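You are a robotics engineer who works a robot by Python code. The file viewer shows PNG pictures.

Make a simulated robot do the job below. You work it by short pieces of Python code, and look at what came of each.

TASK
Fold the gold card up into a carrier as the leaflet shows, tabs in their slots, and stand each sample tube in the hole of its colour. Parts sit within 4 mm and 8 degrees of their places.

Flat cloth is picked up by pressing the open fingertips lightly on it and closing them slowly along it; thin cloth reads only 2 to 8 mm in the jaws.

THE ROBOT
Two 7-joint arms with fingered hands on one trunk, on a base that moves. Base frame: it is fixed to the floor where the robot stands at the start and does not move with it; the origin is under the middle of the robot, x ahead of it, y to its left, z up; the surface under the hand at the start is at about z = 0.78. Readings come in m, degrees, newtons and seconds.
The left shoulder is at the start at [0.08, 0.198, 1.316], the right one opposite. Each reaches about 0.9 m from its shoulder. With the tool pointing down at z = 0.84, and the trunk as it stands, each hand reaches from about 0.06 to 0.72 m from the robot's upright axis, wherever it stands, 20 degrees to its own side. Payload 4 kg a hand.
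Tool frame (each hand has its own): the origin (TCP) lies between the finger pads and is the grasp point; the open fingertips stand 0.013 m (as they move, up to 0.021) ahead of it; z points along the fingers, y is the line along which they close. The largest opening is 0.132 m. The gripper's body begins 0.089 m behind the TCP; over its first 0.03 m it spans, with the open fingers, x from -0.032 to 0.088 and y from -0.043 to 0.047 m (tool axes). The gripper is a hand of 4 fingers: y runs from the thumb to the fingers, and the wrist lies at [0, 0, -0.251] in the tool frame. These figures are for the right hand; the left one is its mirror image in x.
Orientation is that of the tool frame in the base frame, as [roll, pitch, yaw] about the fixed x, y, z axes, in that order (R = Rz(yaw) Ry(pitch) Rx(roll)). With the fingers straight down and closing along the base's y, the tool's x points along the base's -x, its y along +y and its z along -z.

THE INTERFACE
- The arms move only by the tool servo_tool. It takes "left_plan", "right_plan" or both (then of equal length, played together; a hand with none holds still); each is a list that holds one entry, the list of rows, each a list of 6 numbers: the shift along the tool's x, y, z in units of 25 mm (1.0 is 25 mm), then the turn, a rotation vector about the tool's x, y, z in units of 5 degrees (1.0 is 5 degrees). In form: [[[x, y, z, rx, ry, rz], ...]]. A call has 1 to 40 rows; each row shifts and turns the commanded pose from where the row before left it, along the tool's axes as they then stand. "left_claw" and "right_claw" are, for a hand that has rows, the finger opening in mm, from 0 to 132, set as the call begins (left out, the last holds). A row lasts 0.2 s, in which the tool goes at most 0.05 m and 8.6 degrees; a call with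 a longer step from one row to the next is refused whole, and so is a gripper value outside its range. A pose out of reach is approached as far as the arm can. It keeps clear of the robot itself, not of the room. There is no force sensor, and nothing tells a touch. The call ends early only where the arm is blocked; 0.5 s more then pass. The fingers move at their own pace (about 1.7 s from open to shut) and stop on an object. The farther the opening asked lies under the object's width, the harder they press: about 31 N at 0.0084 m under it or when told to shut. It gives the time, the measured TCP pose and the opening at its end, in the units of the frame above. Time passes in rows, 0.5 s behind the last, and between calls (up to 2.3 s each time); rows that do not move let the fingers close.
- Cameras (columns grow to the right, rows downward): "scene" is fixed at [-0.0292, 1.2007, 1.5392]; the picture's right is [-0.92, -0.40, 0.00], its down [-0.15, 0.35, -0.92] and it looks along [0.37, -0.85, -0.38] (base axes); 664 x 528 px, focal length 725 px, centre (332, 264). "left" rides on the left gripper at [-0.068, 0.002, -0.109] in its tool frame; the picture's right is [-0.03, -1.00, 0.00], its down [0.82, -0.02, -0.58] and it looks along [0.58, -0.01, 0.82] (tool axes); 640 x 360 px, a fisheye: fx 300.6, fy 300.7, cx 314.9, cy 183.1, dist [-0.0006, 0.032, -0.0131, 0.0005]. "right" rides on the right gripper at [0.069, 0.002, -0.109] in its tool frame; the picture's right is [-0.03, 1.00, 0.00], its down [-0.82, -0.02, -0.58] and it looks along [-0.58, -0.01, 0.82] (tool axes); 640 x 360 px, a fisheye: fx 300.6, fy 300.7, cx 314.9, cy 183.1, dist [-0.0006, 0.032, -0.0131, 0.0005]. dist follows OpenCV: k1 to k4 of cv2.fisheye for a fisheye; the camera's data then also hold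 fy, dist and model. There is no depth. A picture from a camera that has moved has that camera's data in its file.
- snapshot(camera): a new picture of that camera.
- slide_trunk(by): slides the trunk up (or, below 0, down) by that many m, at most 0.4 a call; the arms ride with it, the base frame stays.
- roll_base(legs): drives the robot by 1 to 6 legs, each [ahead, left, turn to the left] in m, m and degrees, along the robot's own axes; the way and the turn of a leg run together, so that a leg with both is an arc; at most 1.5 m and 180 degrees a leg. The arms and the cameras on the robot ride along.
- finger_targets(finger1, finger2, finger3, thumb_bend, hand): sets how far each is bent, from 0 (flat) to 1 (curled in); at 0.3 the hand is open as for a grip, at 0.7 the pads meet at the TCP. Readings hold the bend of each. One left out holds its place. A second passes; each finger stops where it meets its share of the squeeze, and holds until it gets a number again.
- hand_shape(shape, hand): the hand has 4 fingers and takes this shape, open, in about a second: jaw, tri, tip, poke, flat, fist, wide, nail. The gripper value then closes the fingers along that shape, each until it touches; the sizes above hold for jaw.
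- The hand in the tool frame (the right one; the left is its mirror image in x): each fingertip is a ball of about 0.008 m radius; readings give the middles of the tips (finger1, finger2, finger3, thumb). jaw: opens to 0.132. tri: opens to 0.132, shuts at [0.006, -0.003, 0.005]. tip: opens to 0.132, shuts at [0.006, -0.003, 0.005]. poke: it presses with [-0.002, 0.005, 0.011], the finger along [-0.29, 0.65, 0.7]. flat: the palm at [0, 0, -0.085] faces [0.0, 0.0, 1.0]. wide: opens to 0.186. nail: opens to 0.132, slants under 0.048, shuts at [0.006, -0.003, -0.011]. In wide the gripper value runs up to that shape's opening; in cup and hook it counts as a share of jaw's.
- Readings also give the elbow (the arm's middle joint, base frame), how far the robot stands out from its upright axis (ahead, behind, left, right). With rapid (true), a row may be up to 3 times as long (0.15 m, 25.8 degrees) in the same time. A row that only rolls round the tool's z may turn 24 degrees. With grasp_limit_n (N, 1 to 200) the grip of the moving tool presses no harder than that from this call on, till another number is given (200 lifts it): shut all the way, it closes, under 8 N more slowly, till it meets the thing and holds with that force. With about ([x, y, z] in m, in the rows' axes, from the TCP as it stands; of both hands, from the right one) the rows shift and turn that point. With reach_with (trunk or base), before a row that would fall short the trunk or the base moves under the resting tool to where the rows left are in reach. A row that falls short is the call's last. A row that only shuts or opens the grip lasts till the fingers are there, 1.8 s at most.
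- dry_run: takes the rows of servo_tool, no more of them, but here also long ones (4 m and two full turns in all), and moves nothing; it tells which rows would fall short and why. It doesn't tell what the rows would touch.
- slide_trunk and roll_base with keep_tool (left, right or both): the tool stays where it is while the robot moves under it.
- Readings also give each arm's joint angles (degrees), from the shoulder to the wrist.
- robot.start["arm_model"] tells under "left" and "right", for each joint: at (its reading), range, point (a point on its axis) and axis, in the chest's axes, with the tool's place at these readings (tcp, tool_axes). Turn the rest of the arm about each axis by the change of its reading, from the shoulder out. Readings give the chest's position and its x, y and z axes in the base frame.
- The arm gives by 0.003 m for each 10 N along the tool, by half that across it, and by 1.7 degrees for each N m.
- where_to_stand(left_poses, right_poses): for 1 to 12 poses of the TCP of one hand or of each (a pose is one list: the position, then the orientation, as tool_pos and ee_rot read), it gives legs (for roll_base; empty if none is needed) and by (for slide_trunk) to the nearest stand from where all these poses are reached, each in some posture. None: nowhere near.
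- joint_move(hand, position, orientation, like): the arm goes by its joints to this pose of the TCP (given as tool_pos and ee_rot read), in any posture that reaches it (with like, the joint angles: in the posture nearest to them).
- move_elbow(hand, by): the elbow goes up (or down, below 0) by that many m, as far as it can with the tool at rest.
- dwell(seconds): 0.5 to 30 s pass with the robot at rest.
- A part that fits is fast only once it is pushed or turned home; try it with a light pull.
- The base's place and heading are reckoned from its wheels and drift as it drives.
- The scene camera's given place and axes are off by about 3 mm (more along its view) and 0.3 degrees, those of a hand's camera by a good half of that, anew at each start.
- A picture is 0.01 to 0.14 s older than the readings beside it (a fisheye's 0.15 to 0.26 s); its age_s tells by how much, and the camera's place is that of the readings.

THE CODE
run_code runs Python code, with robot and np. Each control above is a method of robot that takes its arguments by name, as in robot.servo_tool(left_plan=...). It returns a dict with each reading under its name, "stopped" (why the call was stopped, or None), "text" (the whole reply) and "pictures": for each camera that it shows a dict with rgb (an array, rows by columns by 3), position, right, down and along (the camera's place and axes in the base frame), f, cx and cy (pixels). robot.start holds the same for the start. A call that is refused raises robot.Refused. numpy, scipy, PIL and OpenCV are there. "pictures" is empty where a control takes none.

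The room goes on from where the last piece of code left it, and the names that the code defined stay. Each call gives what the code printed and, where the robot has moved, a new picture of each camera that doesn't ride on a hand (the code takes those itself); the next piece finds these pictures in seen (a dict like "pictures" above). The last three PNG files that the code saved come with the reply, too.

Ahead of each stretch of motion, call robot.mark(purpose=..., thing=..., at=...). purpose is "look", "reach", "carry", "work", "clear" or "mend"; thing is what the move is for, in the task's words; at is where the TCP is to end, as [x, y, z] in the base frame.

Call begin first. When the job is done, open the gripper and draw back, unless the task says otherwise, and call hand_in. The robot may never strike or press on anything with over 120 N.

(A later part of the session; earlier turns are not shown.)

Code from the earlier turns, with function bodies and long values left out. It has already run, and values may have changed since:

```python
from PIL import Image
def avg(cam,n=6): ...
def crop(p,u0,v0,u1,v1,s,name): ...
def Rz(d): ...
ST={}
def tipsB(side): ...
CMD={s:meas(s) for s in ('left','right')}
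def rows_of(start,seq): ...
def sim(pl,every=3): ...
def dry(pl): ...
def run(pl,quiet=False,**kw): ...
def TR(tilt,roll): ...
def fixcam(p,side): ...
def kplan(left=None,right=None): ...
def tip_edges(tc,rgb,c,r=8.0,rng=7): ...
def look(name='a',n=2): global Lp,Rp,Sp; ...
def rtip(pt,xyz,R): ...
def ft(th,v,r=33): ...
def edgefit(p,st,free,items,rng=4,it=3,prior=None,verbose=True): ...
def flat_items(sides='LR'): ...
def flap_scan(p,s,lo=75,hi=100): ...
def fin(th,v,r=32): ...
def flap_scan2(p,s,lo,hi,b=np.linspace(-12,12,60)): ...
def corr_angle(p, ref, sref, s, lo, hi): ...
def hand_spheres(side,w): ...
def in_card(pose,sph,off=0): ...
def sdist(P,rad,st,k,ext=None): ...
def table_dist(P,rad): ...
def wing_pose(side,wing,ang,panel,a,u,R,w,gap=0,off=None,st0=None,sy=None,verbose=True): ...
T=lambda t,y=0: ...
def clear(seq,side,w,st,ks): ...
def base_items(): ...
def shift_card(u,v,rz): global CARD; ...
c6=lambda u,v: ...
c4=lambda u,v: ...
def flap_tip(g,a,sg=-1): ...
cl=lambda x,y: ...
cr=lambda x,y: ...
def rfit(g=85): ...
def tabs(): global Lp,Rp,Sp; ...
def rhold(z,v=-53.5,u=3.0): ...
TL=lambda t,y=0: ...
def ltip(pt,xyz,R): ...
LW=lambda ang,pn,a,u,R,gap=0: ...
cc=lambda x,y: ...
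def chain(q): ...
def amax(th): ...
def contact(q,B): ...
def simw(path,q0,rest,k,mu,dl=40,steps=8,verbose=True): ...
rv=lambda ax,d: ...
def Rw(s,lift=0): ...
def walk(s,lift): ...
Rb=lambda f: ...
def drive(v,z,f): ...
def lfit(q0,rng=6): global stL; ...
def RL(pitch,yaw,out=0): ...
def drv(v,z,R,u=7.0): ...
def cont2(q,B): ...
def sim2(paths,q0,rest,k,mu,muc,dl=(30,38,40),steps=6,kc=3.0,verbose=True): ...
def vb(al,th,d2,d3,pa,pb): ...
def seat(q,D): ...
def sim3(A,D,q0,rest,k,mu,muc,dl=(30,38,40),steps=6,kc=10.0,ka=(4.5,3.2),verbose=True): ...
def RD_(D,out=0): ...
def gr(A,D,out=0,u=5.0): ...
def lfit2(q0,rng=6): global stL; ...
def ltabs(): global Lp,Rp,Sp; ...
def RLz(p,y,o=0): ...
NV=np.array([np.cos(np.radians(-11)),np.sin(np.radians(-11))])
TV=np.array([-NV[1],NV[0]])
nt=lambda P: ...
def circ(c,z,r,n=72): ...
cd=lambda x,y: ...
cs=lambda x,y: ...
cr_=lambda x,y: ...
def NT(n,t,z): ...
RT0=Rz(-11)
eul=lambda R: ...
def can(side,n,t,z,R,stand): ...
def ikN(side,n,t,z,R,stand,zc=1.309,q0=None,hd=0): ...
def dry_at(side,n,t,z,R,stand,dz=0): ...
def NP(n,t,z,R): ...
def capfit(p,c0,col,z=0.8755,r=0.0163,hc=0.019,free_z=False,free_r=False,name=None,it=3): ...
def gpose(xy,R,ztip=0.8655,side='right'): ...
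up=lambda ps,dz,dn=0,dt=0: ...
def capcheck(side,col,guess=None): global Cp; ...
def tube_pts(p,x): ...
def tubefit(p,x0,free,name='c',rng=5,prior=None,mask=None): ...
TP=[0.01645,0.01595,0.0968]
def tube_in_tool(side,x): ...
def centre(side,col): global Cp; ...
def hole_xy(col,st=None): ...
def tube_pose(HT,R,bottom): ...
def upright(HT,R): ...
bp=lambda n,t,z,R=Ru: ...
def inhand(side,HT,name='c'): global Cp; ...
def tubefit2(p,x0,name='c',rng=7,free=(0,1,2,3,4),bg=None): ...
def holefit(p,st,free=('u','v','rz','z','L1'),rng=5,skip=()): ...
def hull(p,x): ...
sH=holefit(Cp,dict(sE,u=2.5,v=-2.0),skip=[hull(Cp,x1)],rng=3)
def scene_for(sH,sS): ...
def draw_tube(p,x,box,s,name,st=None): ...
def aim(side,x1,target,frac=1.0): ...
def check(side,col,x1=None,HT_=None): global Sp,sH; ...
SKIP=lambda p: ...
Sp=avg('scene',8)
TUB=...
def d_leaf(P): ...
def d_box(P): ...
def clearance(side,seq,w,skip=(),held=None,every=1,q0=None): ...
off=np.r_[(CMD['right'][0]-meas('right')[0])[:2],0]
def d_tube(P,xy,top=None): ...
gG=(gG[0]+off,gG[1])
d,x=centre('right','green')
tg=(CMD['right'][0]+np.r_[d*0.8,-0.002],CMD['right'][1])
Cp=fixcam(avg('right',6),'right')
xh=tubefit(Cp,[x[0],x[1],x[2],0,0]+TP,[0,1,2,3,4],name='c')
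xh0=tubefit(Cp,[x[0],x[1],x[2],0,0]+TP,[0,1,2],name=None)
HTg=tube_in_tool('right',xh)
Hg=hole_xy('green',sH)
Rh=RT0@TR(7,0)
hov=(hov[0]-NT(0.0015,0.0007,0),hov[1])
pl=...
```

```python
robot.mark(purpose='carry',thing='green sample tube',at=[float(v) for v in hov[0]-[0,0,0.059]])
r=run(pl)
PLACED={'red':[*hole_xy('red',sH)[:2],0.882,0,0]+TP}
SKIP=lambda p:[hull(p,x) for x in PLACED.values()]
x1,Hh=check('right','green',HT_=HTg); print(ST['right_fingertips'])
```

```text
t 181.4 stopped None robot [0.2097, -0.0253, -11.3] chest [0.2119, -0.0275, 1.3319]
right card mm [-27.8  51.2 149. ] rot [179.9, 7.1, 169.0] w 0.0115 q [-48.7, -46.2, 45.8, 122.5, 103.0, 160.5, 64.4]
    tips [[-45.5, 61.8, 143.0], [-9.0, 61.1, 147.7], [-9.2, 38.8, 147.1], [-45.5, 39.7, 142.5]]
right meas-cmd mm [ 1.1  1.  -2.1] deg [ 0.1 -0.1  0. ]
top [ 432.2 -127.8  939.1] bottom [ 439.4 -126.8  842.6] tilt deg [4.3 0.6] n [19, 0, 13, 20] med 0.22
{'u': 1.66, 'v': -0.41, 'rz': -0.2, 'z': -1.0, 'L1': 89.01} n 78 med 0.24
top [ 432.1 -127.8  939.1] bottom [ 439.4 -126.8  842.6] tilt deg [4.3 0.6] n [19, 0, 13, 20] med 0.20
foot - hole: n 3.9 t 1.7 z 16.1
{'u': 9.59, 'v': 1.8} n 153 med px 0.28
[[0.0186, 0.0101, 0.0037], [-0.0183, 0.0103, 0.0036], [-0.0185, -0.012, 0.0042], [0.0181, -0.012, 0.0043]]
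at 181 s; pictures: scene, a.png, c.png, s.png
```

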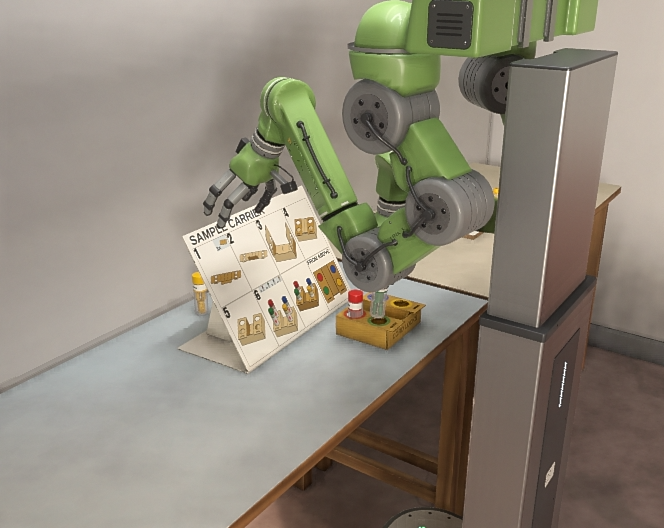

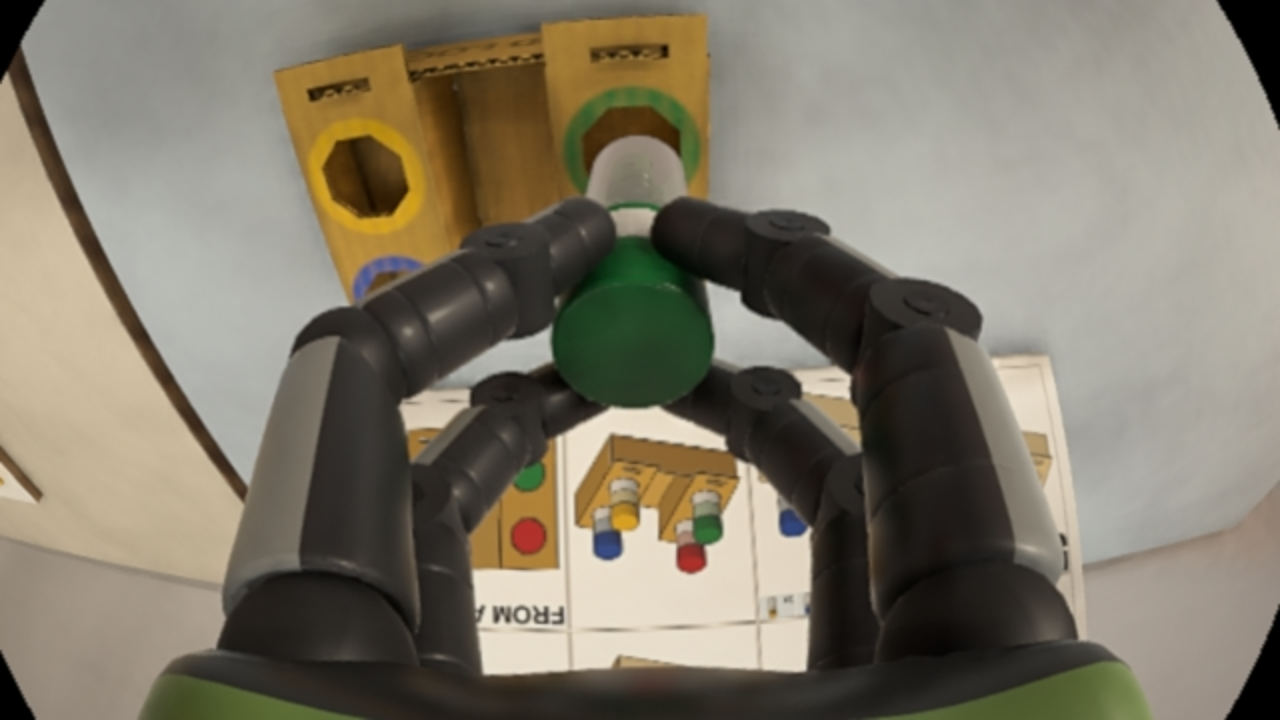

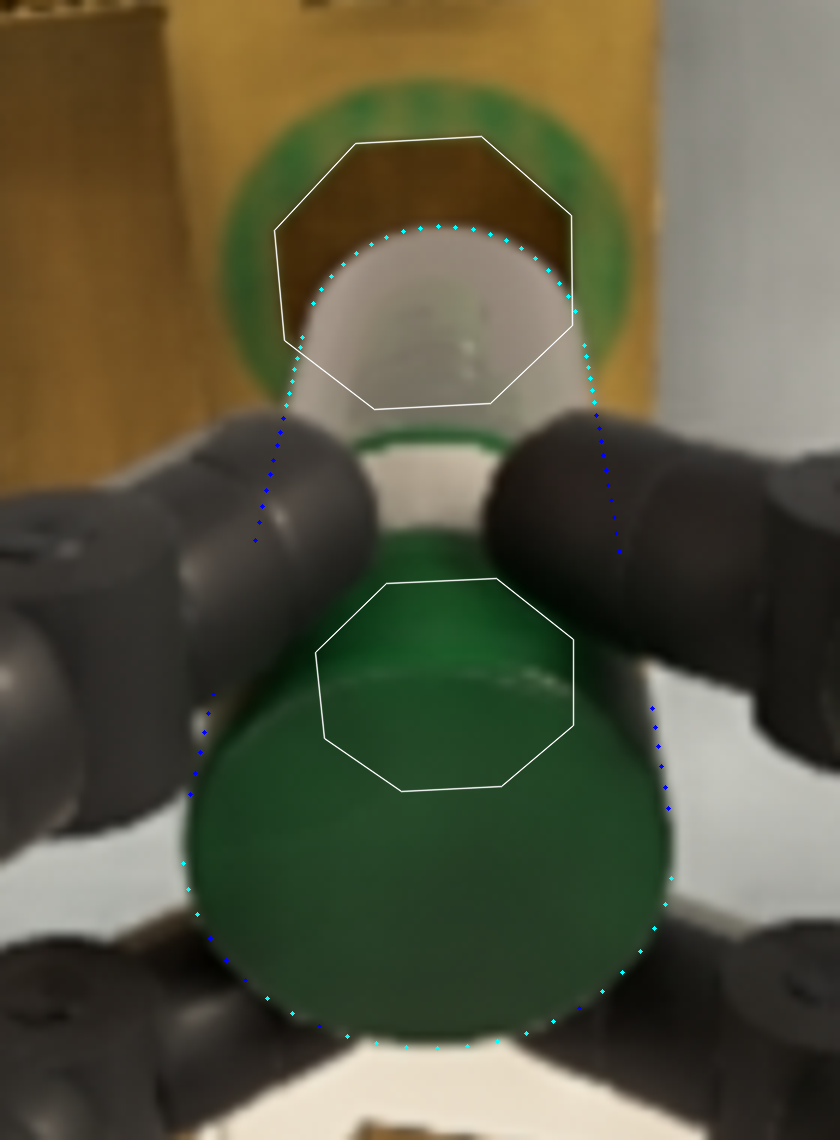

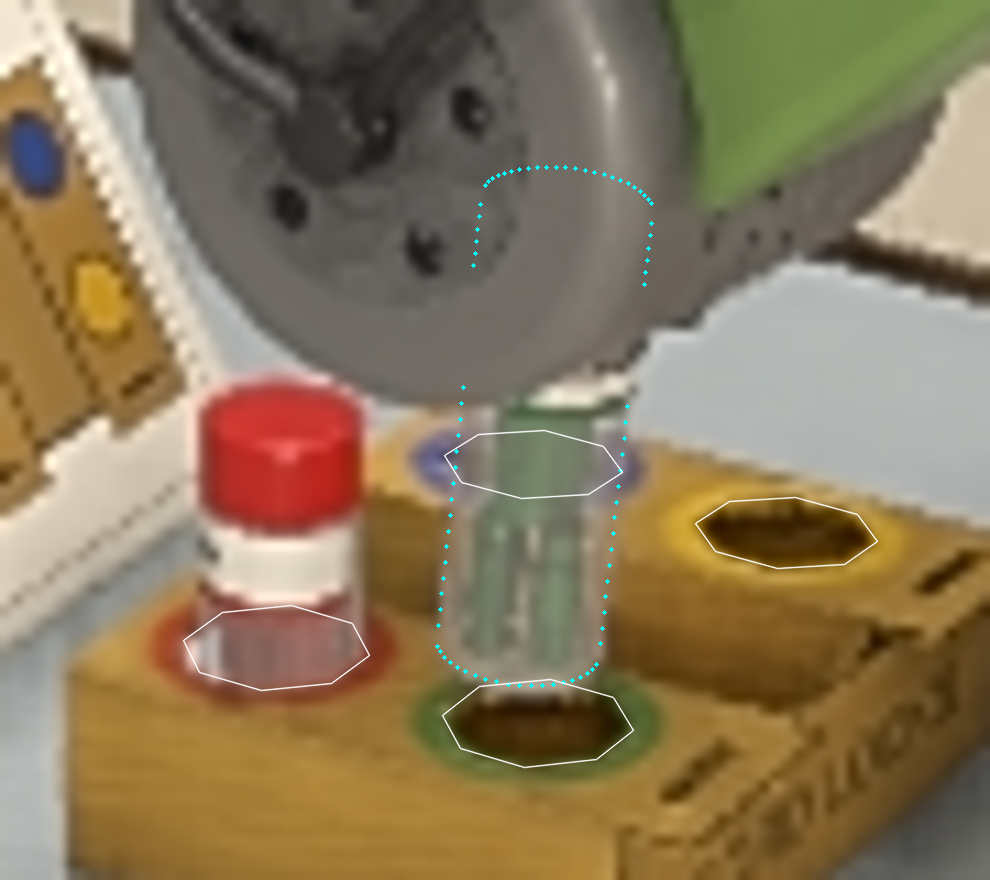

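```python
tg=aim('right',x1,Hh+[0,0,0.004],0.85)
pl=kplan(right=[(4,tg)]); sim(pl); 
t_=robot.dry_run(right_plan=[rows_of(CMD['right'],pl['right'])])['text']; print(t_)
if 'every row is in reach' in t_:
    HTg=tube_in_tool('right',x1); r=run(pl); x1,Hh=check('right','green',HT_=HTg)
```

```text
right 0 [-48. -47.  47. 122. 103. 161.  63.] 0.0 0.0
right 3 [-46. -47.  50. 116. 104. 162.  61.] 0.0 0.0
every row is in reach
right fingertips at the last pose, as now bent (base frame): [[0.42, -0.113, 0.913], [0.455, -0.121, 0.915], [0.451, -0.142, 0.916], [0.414, -0.135, 0.913]]
t 182.7 stopped None robot [0.2097, -0.0253, -11.3] chest [0.2115, -0.0282, 1.3359]
right card mm [-28.   51.4 138. ] rot [-178.7, 3.5, 169.1] w 0.0115 q [-46.2, -46.3, 49.1, 116.0, 105.2, 160.4, 63.1]
    tips [[-46.1, 61.8, 132.9], [-9.3, 61.2, 135.3], [-9.6, 38.9, 135.2], [-46.1, 39.7, 132.9]]
right meas-cmd mm [-0.4  1.1 -1.2] deg [-0.1 -0.  -0. ]
top [ 433.3 -127.6  927.7] bottom [ 433.5 -127.6  830.9] tilt deg [0.2 0. ] n [20, 0, 13, 20] med 0.17
{'u': -1.24, 'v': -1.87, 'rz': 0.85, 'z': -0.71, 'L1': 87.97} n 48 med 0.19
top [ 432.7 -127.5  928.2] bottom [ 433.4 -127.6  831.4] tilt deg [ 0.4 -0. ] n [20, 0, 13, 20] med 0.14
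foot - hole: n 2.0 t 1.0 z 4.1
{'u': 9.36, 'v': 2.49} n 152 med px 0.41
at 183 s; pictures: scene, a.png, c.png, s.png
```

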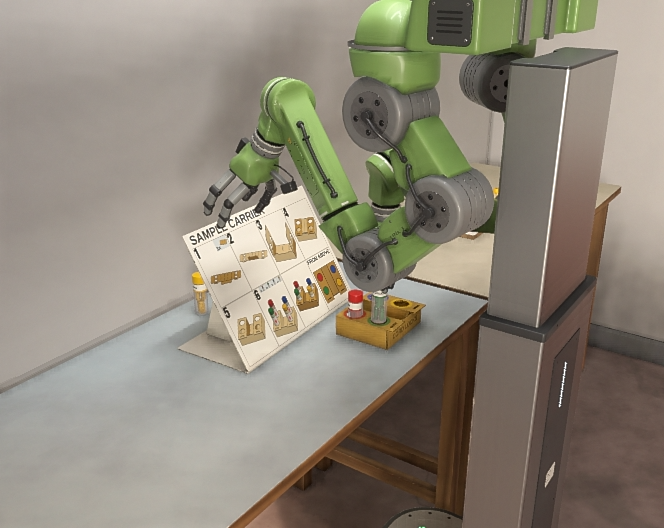

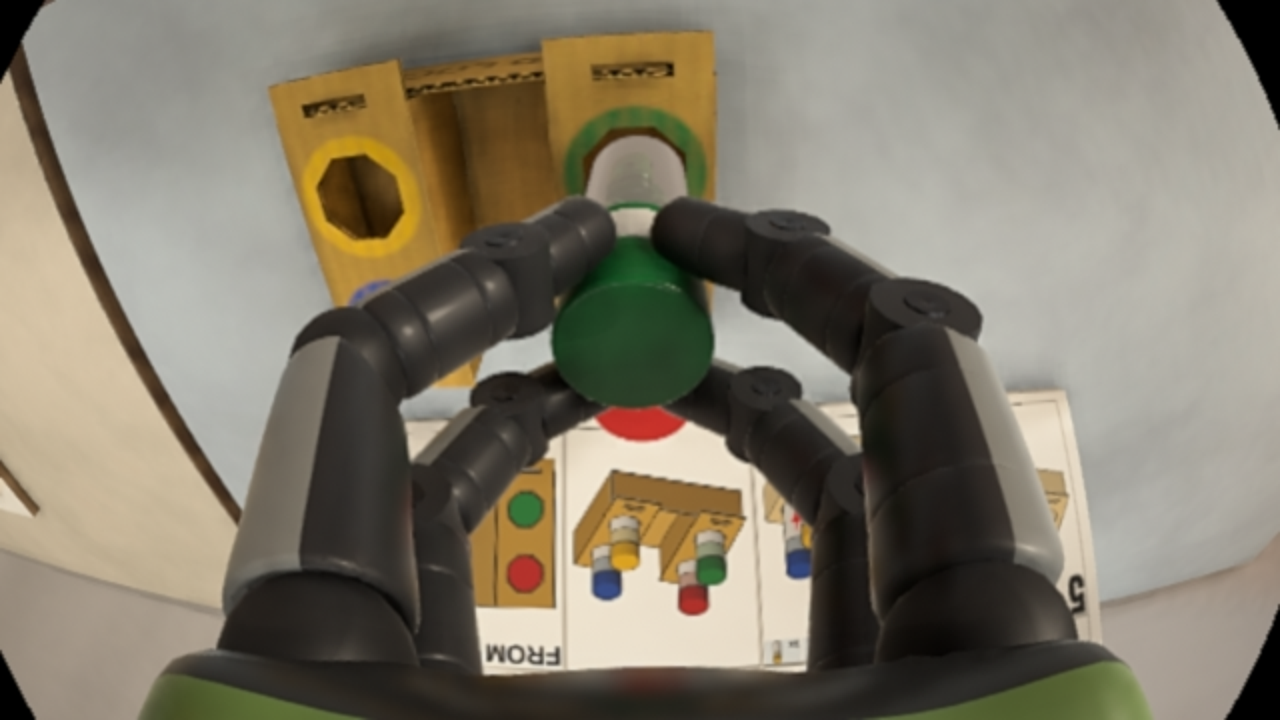

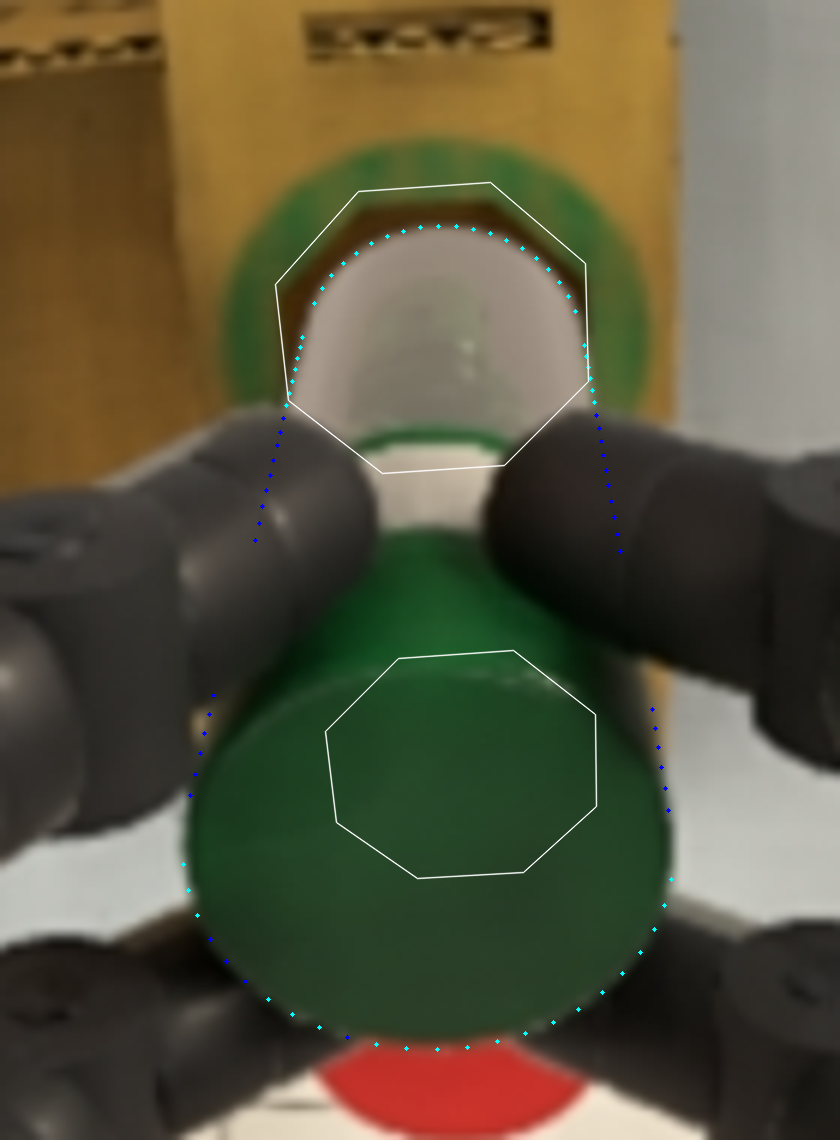

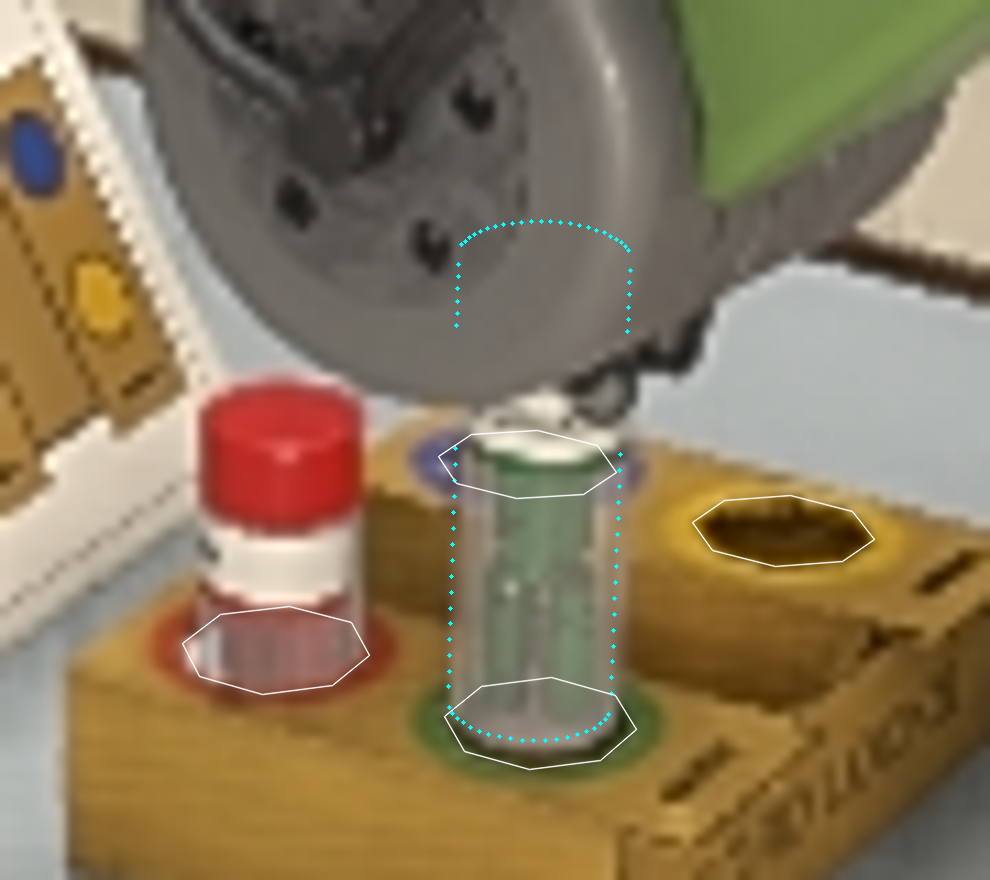

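```python
sH=dict(sH,u=1.66,v=-0.41,rz=-0.2,z=-1.0,L1=89.0)
def refit(col,side='right',free=('u','v')):
    global sH
    xx,bot=tubefit2(Cp,x1,name=None,rng=2)
    sH=holefit(Cp,sH,free=free,skip=[hull(Cp,xx)]+SKIP(Cp),rng=2); xx,bot=tubefit2(Cp,xx,bg=sH,rng=2)
    Hh=hole_xy(col,sH); d=(bot-Hh)*1000; print('foot - hole: n %.1f t %.1f z %.1f'%(d[:2]@NV,d[:2]@TV,d[2])); return xx,Hh
x1,Hh=refit('green')
crop(Sp,360,285,400,335,20,'b')
```

```text
top [ 432.7 -127.5  928.2] bottom [ 433.4 -127.6  831.4] tilt deg [ 0.4 -0. ] n [20, 0, 13, 20] med 0.17
{'u': -0.13, 'v': -2.36} n 60 med 0.27
top [ 433.1 -127.6  927.9] bottom [ 433.5 -127.6  831.1] tilt deg [ 0.3 -0. ] n [20, 0, 13, 20] med 0.21
foot - hole: n 0.0 t 1.7 z 4.6
at 183 s; pictures: c.png, b.png
```

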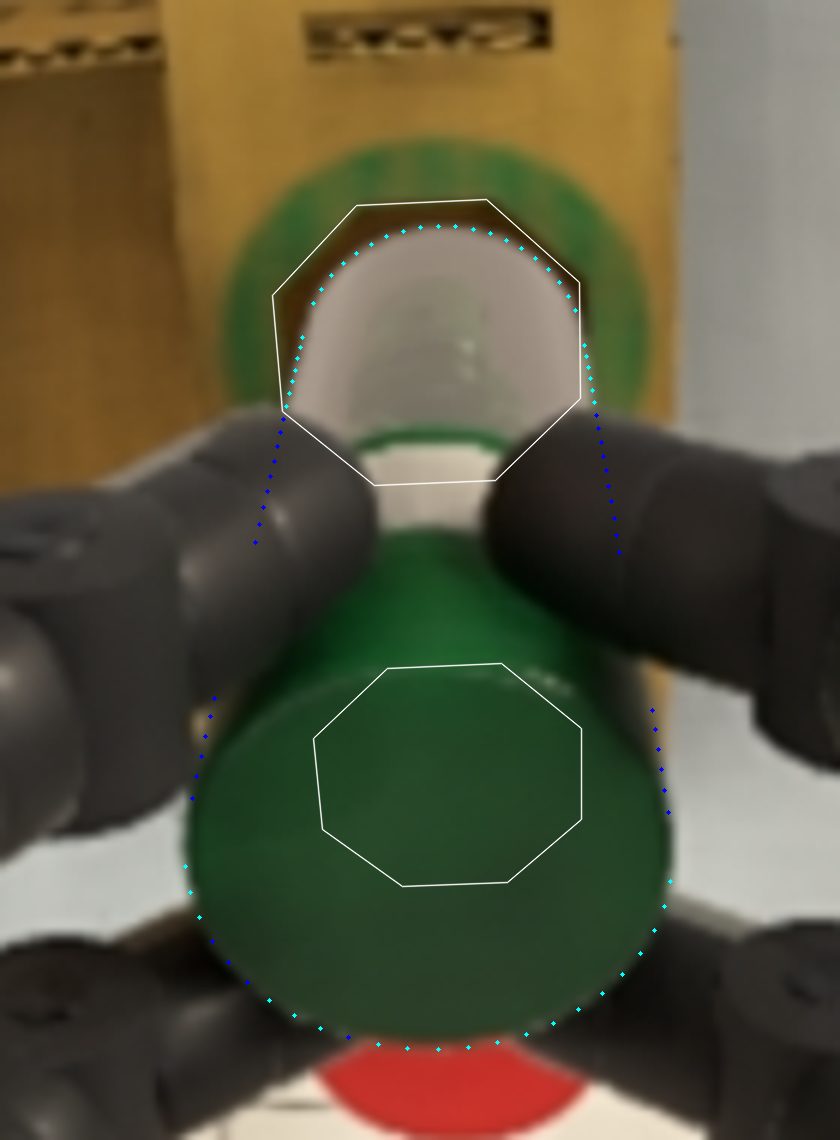

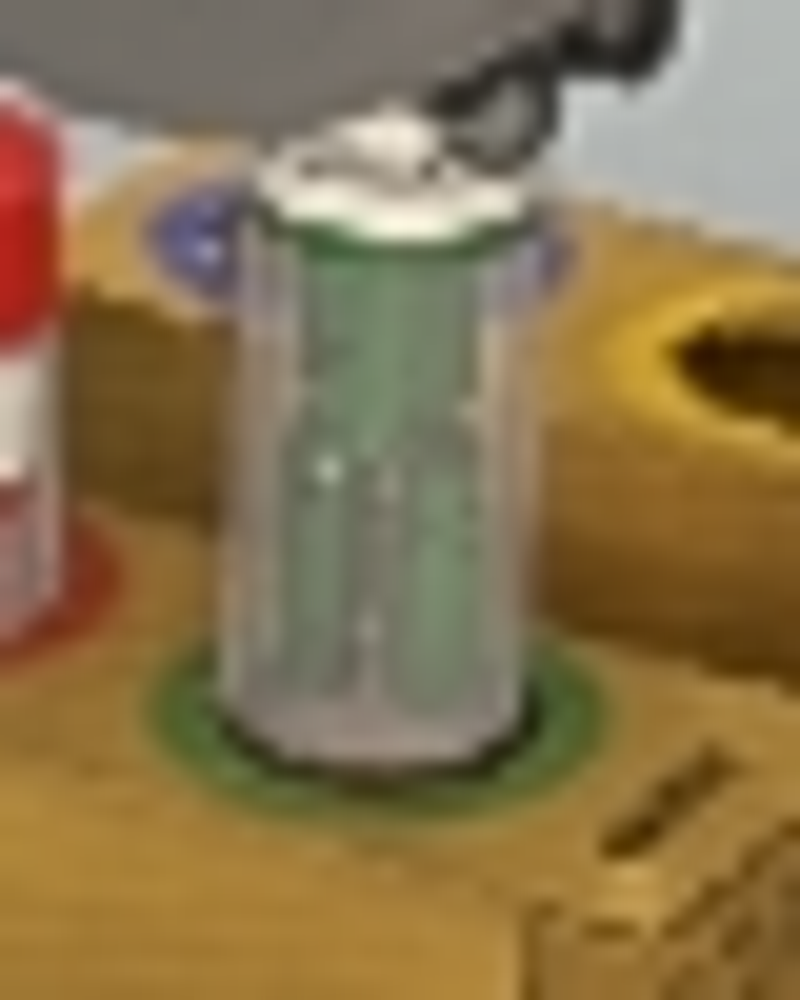

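```python
t1=up(CMD['right'],-0.002,-0.0003,-0.001); t2=up(t1,-0.013)
r=run(kplan(right=[(2,t1),(6,t2)]))
Cp=fixcam(avg('right',6),'right'); Image.fromarray(Cp['rgb']).resize((1280,720),Image.BICUBIC).save('a.png')
Sp=avg('scene',8); crop(Sp,330,270,430,355,10,'b')
```

```text
t 184.4 stopped None robot [0.2097, -0.0253, -11.3] chest [0.2115, -0.0282, 1.3359]
right card mm [-25.5  50.6 124. ] rot [-178.8, 3.6, 169.1] w 0.0115 q [-46.1, -43.1, 42.3, 118.5, 108.4, 156.9, 66.1]
    tips [[-43.5, 61.1, 118.9], [-6.7, 60.4, 121.3], [-7.0, 38.1, 121.2], [-43.5, 38.9, 118.8]]
right meas-cmd mm [ 2.4  1.3 -0.2] deg [ 0.  -0.1 -0. ]
at 184 s; pictures: scene, a.png, b.png
```

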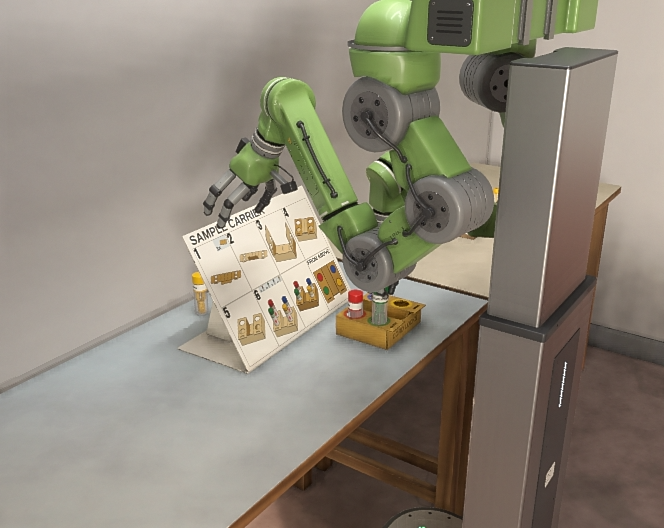

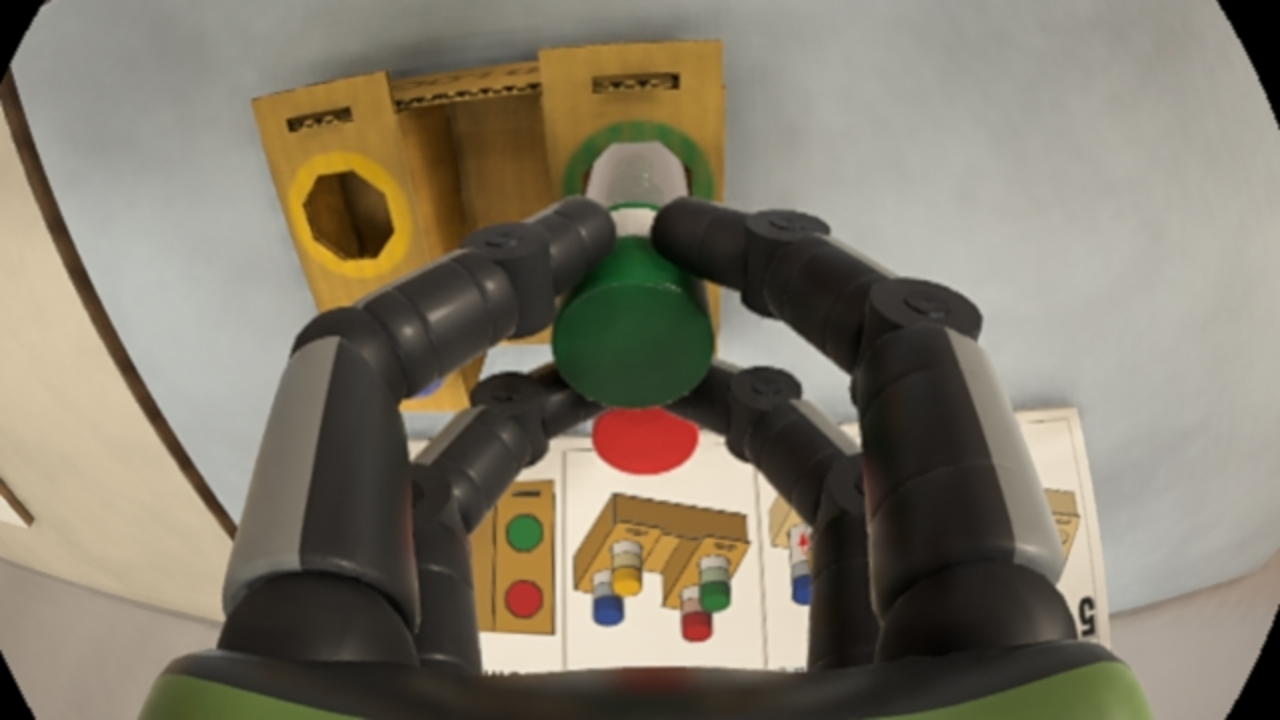

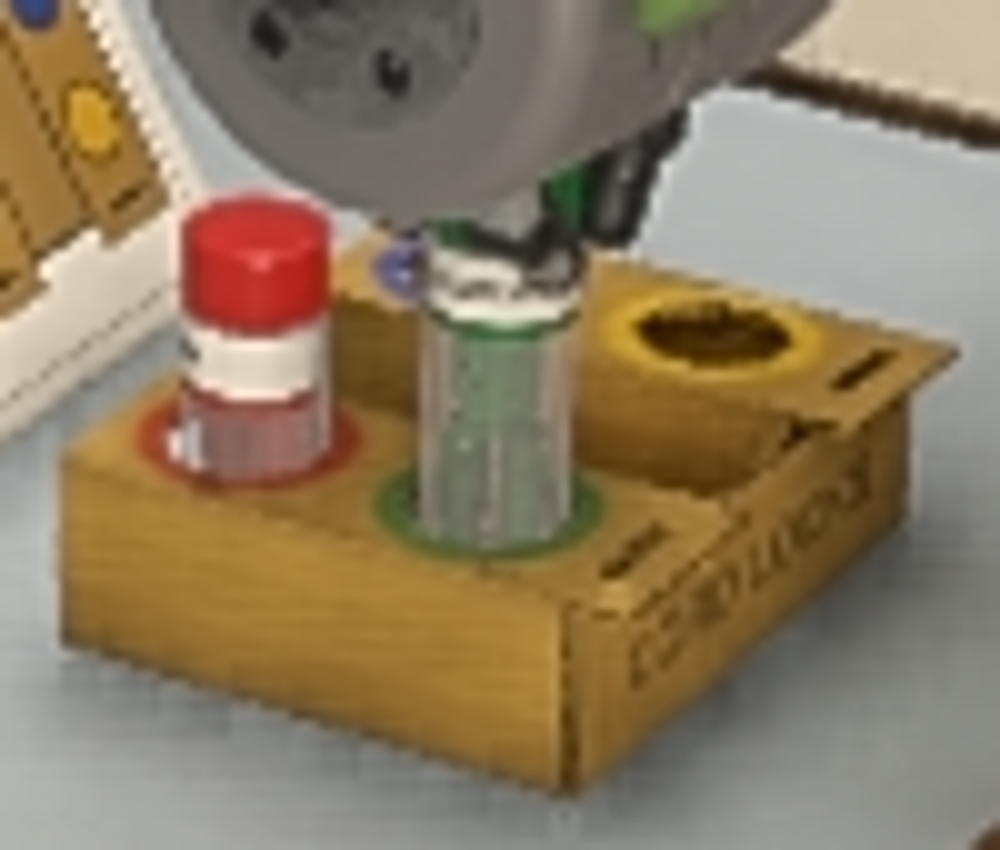

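```python
r=run(kplan(right=[(4,up(CMD['right'],-0.027)),(7,up(CMD['right'],-0.0328))]))
Cp=fixcam(avg('right',6),'right'); Image.fromarray(Cp['rgb']).resize((1280,720),Image.BICUBIC).save('a.png')
Sp=avg('scene',8); crop(Sp,330,270,430,355,10,'b')
```

```text
t 187.0 stopped None robot [0.2097, -0.0253, -11.3] chest [0.2114, -0.0281, 1.336]
right card mm [-26.3  49.3  90.1] rot [-178.8, 3.6, 169.1] w 0.0116 q [-46.0, -37.0, 29.5, 121.6, 116.9, 147.0, 74.7]
    tips [[-44.4, 59.7, 85.0], [-7.6, 59.1, 87.4], [-7.9, 36.7, 87.3], [-44.4, 37.6, 84.9]]
right meas-cmd mm [ 1.6 -0.1 -1.3] deg [ 0.  -0.1 -0. ]
at 187 s; pictures: scene, a.png, b.png
```

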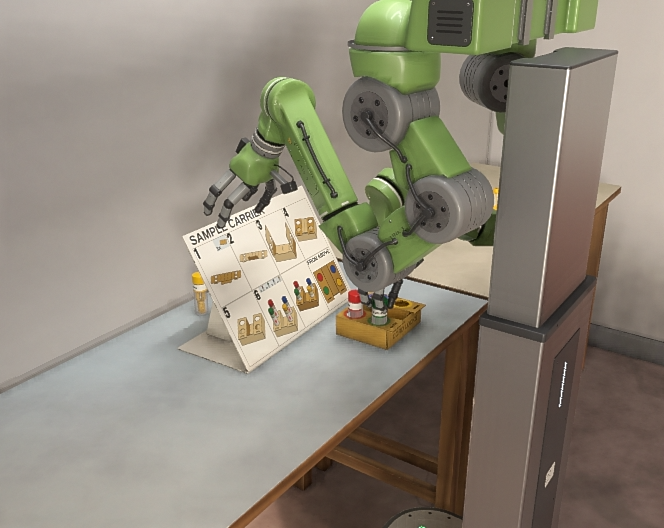

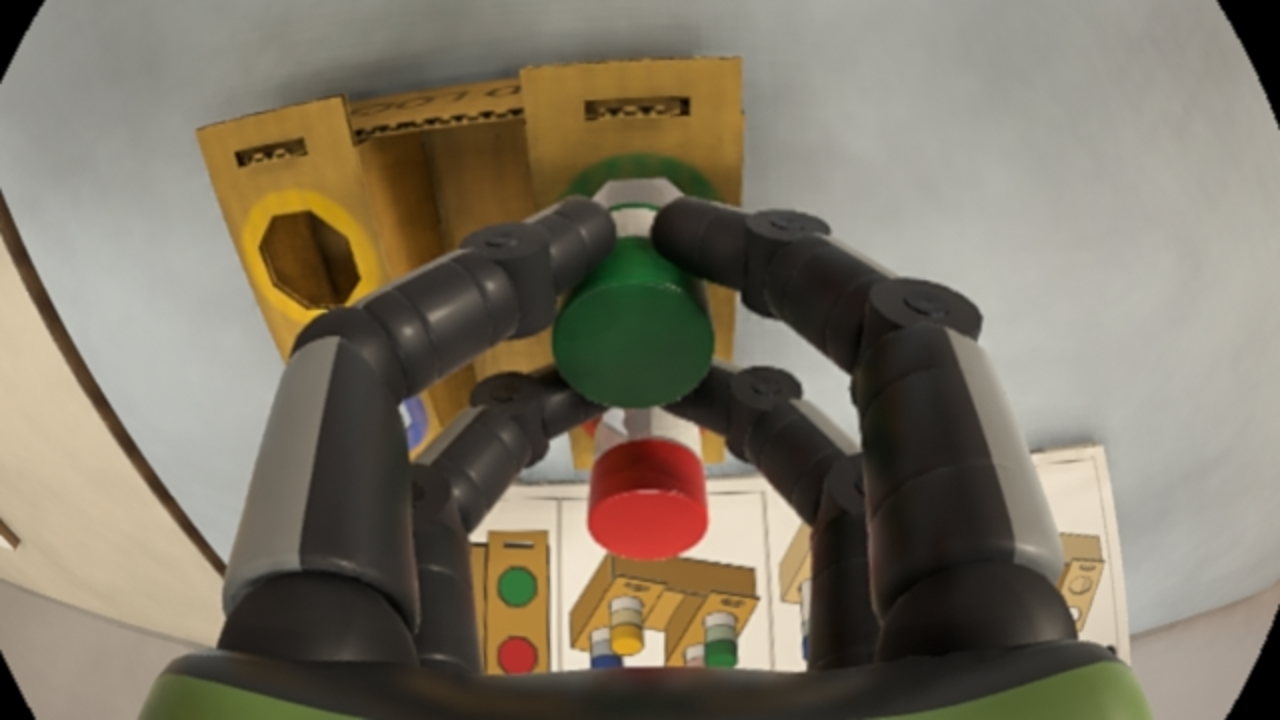

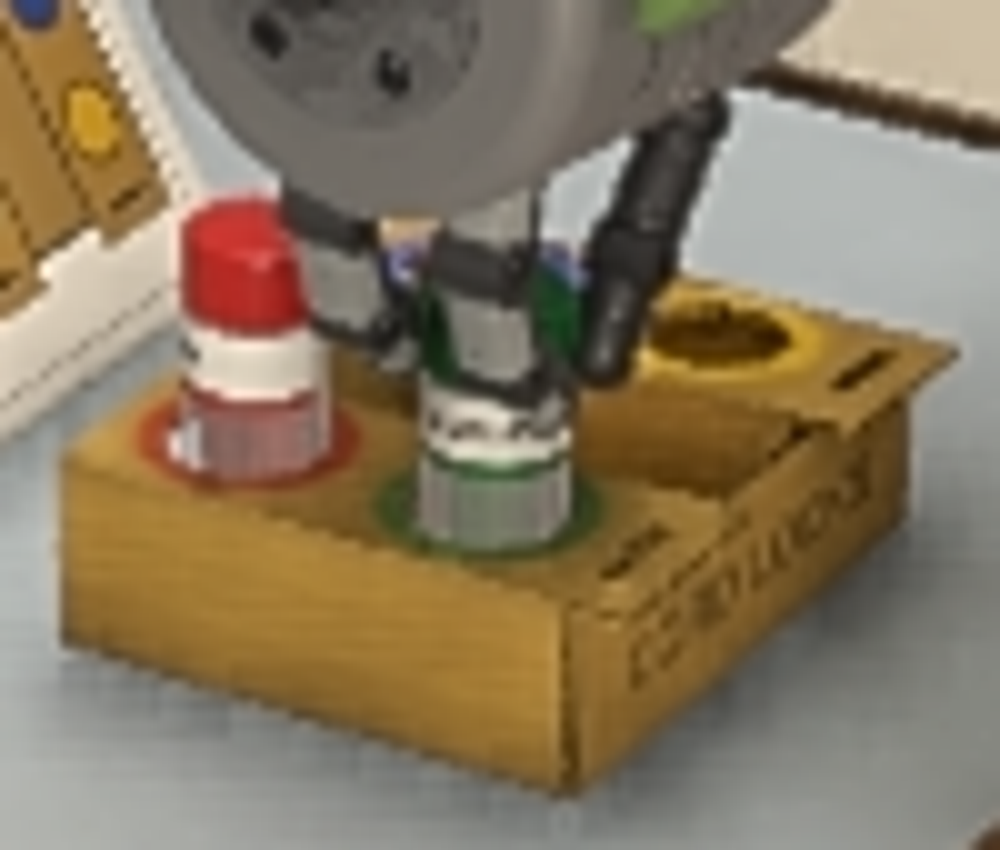

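```python
robot.mark(purpose='clear',thing='green sample tube',at=[float(v) for v in CMD['right'][0]])
r=run(kplan(right=[(3,CMD['right'])]),right_claw=46)
d,x=centre('right','green')
TUB['green']=hole_xy('green',sH)[:2]; PLACED['green']=[*x[:3],0,0]+TP
RB_=TR(4,-35)
gB=gpose(TUB['blue'],RB_,ztip=0.8645)
pl=kplan(right=[(4,up(CMD['right'],0.045)),(8,NP(0.50,-0.125,0.935,TR(6,-5))),(12,NP(0.60,-0.215,0.935,TR(7,-12))),(15,NP(0.69,-0.28,0.93,TR(7,-20))),(18,NP(0.785,-0.285,0.92,TR(6,-28))),(21,NP(0.85,-0.235,0.911,TR(5,-33))),(25,up(gB,0.038))])
q=clearance('right',pl['right'],46); clearance('right',[up(gB,0.02),gB],46,q0=q); dry(pl)
```

```text
t 189.1 stopped None robot [0.2097, -0.0253, -11.3] chest [0.2115, -0.0281, 1.3359]
right card mm [-25.7  49.5  89.8] rot [-178.8, 3.6, 169.1] w 0.0453 q [-45.9, -36.9, 29.3, 121.5, 117.0, 146.8, 74.8]
    tips [[-42.2, 80.5, 82.7], [-7.2, 79.5, 85.3], [-8.0, 18.5, 86.0], [-44.3, 19.0, 83.5]]
right meas-cmd mm [ 2.2  0.1 -1.6] deg [ 0.  -0.1 -0. ]
green [ 436.6 -129.6  877.5   16.    18. ] nt [ 0.4533 -0.044 ] n 80 med 0.85
top [ 434.1 -129.5  881.4] tilt deg [0. 0.] r,L [16.45 15.95 96.8 ] n [24, 12, 22, 6] med 0.45
tube minus tips mm [-1.3 -0.5] tips under top 17.0
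0 [ 0.4496 -0.0437] 0.877 {'box': 31, 'green': 10, 'red': 27} elb [ 0.2294 -0.2466] 1.033 [-46, -38, 31, 122, 115, 149, 73] 
1 [ 0.4496 -0.0437] 0.891 {'box': 45, 'green': 10, 'red': 27} elb [ 0.2316 -0.2443] 1.037 [-46, -40, 36, 121, 111, 154, 69] 
2 [ 0.4496 -0.0437] 0.906 {'box': 60, 'green': 17, 'red': 31} elb [ 0.2337 -0.2422] 1.044 [-46, -43, 42, 119, 107, 158, 65] 
3 [ 0.4496 -0.0437] 0.916 {'box': 70, 'green': 24, 'red': 37} elb [ 0.2349 -0.2409] 1.051 [-46, -45, 46, 118, 104, 161, 62] 
4 [ 0.4544 -0.0523] 0.923 {'box': 77, 'green': 26, 'red': 36} elb [ 0.2305 -0.2401] 1.054 [-43, -47, 48, 118, 104, 162, 58] 
5 [ 0.4666 -0.0735] 0.929 {'green': 30, 'red': 35} elb [ 0.2202 -0.2357] 1.055 [-36, -48, 48, 120, 105, 161, 51] 
6 [ 0.4829 -0.1001] 0.933 {'green': 37, 'red': 40} elb [ 0.2115 -0.2245] 1.054 [-27, -47, 47, 122, 106, 160, 41] 
7 [ 0.5   -0.125] 0.935 {'green': 53, 'red': 51} elb [ 0.2106 -0.2103] 1.051 [-18, -46, 46, 122, 108, 159, 32] 
8 [ 0.5197 -0.1471] 0.935 {'green': 76, 'red': 68} elb [ 0.2216 -0.1971] 1.049 [-11, -43, 47, 120, 109, 160, 23] 
9 [ 0.5445 -0.1698] 0.935 {} elb [ 0.2426 -0.1875] 1.046 [-4, -40, 48, 115, 109, 160, 14] 
10 [ 0.5721 -0.1926] 0.935 {} elb [ 0.2696 -0.1837] 1.044 [2, -35, 49, 110, 109, 161, 7] 
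11 [ 0.6   -0.215] 0.935 {'leaf': 68} elb [ 0.2982 -0.1852] 1.043 [6, -29, 49, 105, 110, 160, 1] 
12 [ 0.6289 -0.2403] 0.934 {'leaf': 45} elb [ 0.3292 -0.1914] 1.044 [10, -22, 47, 99, 111, 160, -4] 
13 [ 0.6596 -0.2652] 0.932 {'leaf': 35} elb [ 0.3611 -0.2012] 1.046 [13, -14, 44, 93, 114, 157, -8] 
14 [ 0.69 -0.28] 0.93 {'leaf': 31} elb [ 0.3899 -0.2101] 1.05 [14, -7, 40, 88, 117, 154, -9] 
15 [ 0.7218 -0.2853] 0.927 {'leaf': 27} elb [ 0.4186 -0.2165] 1.056 [14, 1, 36, 83, 120, 150, -8] 
16 [ 0.755  -0.2874] 0.924 {'leaf': 30} elb [ 0.4474 -0.2214] 1.066 [13, 9, 32, 77, 124, 144, -6] 
17 [ 0.785 -0.285] 0.92 {'leaf': 37} elb [ 0.4725 -0.2235] 1.077 [12, 16, 28, 71, 128, 139, -3] 
18 [ 0.8125 -0.2728] 0.917 {'leaf': 35, 'arm-leaf': 78, 'wall': 75, 'blue': 56} elb [ 0.4953 -0.2208] 1.089 [10, 22, 24, 66, 131, 134, 0] 
19 [ 0.8366 -0.253 ] 0.913 {'leaf': 31, 'arm-leaf': 64, 'wall': 50, 'blue': 30} elb [ 0.5153 -0.2138] 1.102 [7, 28, 20, 60, 134, 130, 4] 
20 [ 0.85  -0.235] 0.911 {'leaf': 28, 'arm-leaf': 57, 'wall': 36, 'blue': 18} elb [ 0.5266 -0.2066] 1.11 [5, 31, 18, 57, 136, 127, 7] 
21 [ 0.8544 -0.2186] 0.91 {'leaf': 27, 'arm-leaf': 52, 'wall': 30, 'blue': 16} elb [ 0.5311 -0.1995] 1.113 [3, 32, 17, 56, 136, 126, 8] 
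22 [ 0.8569 -0.2007] 0.909 {'leaf': 30, 'arm-leaf': 50, 'wall': 27, 'blue': 15} elb [ 0.5341 -0.1916] 1.115 [1, 33, 17, 55, 136, 125, 10] 
23 [ 0.858  -0.1863] 0.908 {'leaf': 22, 'arm-leaf': 49, 'wall': 26, 'blue': 18} elb [ 0.5358 -0.1852] 1.117 [0, 34, 16, 54, 136, 125, 11] 
24 [ 0.8583 -0.1804] 0.907 {'leaf': 19, 'arm-leaf': 49, 'wall': 25, 'blue': 19} elb [ 0.5363 -0.1825] 1.117 [-1, 34, 16, 54, 136, 125, 12] 
0 [ 0.8583 -0.1804] 0.889 {'leaf': 27, 'arm-leaf': 36, 'wall': 25, 'blue': 10} elb [ 0.5347 -0.1825] 1.113 [-1, 34, 14, 53, 139, 121, 14] 
1 [ 0.8583 -0.1804] 0.869 {'leaf': 35, 'arm-leaf': 20, 'wall': 25, 'blue': 10} elb [ 0.5337 -0.1826] 1.11 [-1, 35, 12, 52, 141, 116, 17] 
25 rows; every row is in reach
right fingertips at the last pose, as now bent (base frame): [[0.781, -0.319, 0.9], [0.814, -0.304, 0.902], [0.839, -0.361, 0.904], [0.806, -0.376, 0.902]]
at 189 s; pictures: scene, a.png, c.png
```

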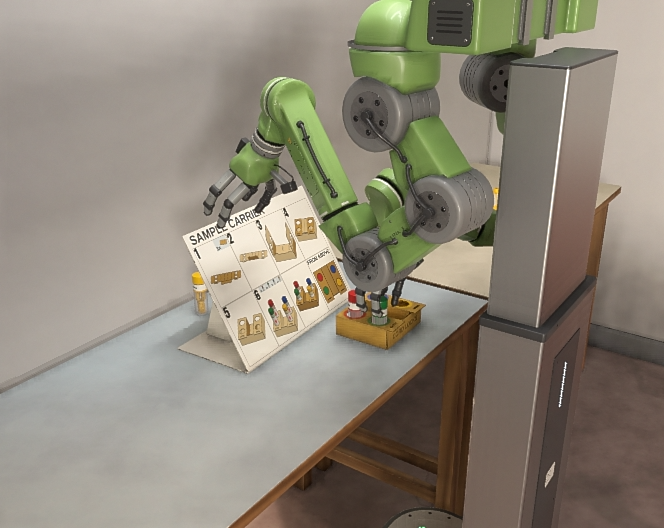

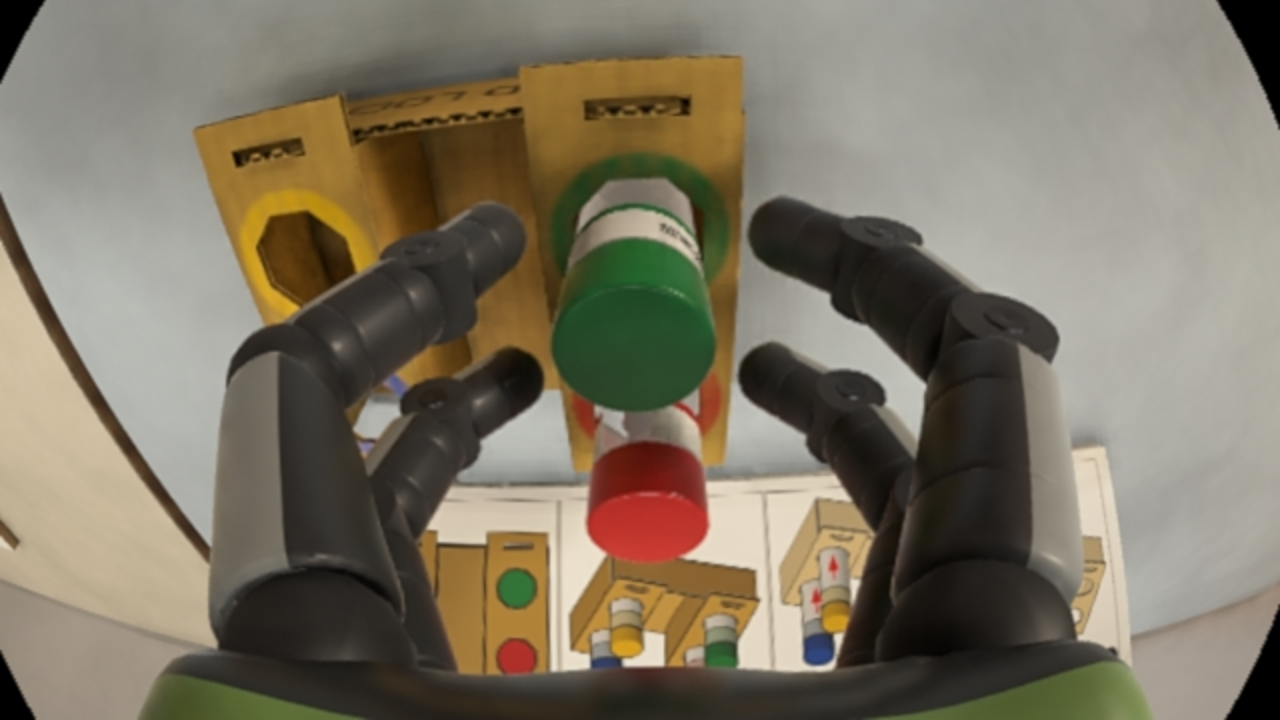

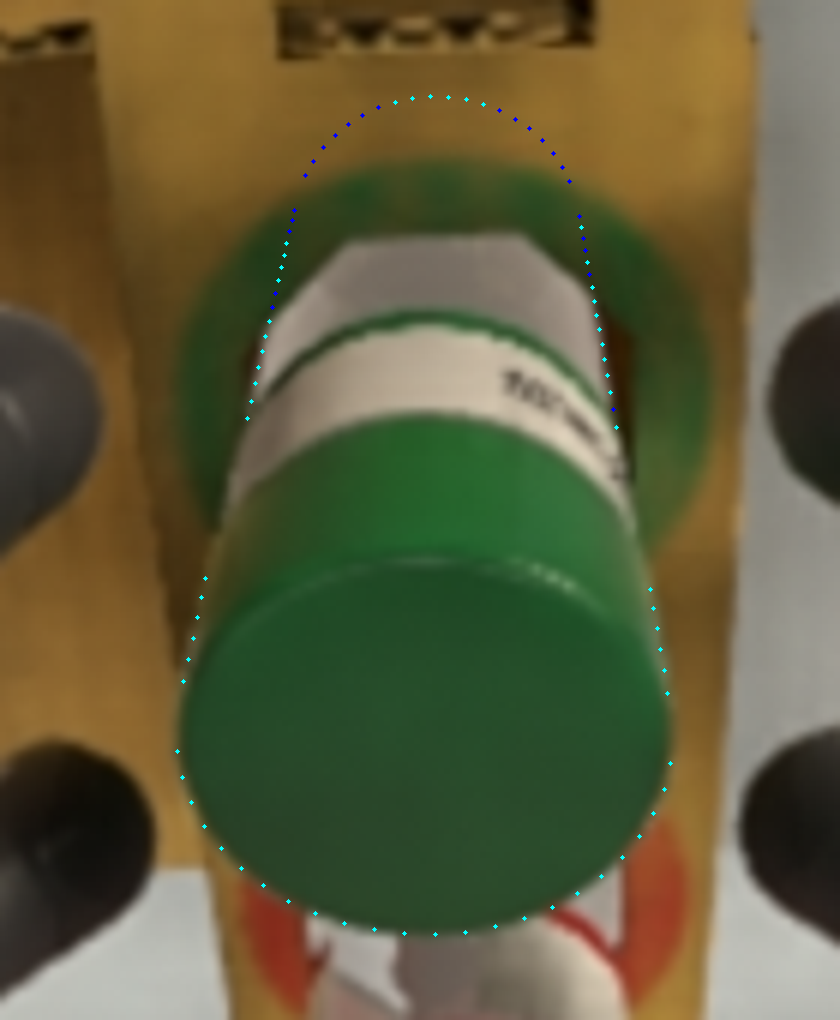

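```python
robot.mark(purpose='reach',thing='blue sample tube',at=[float(v) for v in gB[0]])
r=run(pl)
Rp=fixcam(avg('right',6),'right'); Image.fromarray(Rp['rgb']).resize((1280,720),Image.BICUBIC).save('a.png')
Sp=avg('scene',8); crop(Sp,170,100,440,360,4,'b')
xb_=capfit(Rp,TUB['blue'],'blue',r=0.016,hc=0.018,z=0.8775); xb_=tubefit(Rp,[xb_[0],xb_[1],0.8775,0,0]+TP,[0,1,2],name='c'); print(nt(xb_), nt(tipsB('right').mean(0)))
```

```text
t 195.2 stopped None robot [0.2097, -0.0253, -11.3] chest [0.2125, -0.0292, 1.3388]
right card mm [378.5 -95.2 127.5] rot [-177.5, 3.6, -155.9] w 0.0452 q [-0.9, 29.9, 25.7, 47.1, 138.1, 121.6, 13.8]
    tips [[347.3, -79.4, 119.7], [376.5, -60.1, 122.3], [410.8, -110.6, 124.4], [380.8, -131.0, 121.9]]
right meas-cmd mm [1.1 2.1 0. ] deg [ 0.  -0.4  0. ]
blue [ 809.6 -340.3  877.5   16.    18. ] nt [ 0.8596 -0.1796] n 92 med 0.29
top [ 809.1 -340.5  879. ] tilt deg [0. 0.] r,L [16.45 15.95 96.8 ] n [24, 12, 31, 20] med 0.21
[ 0.8592 -0.1799] [ 0.8598 -0.1783]
at 195 s; pictures: scene, a.png, b.png, c.png
```

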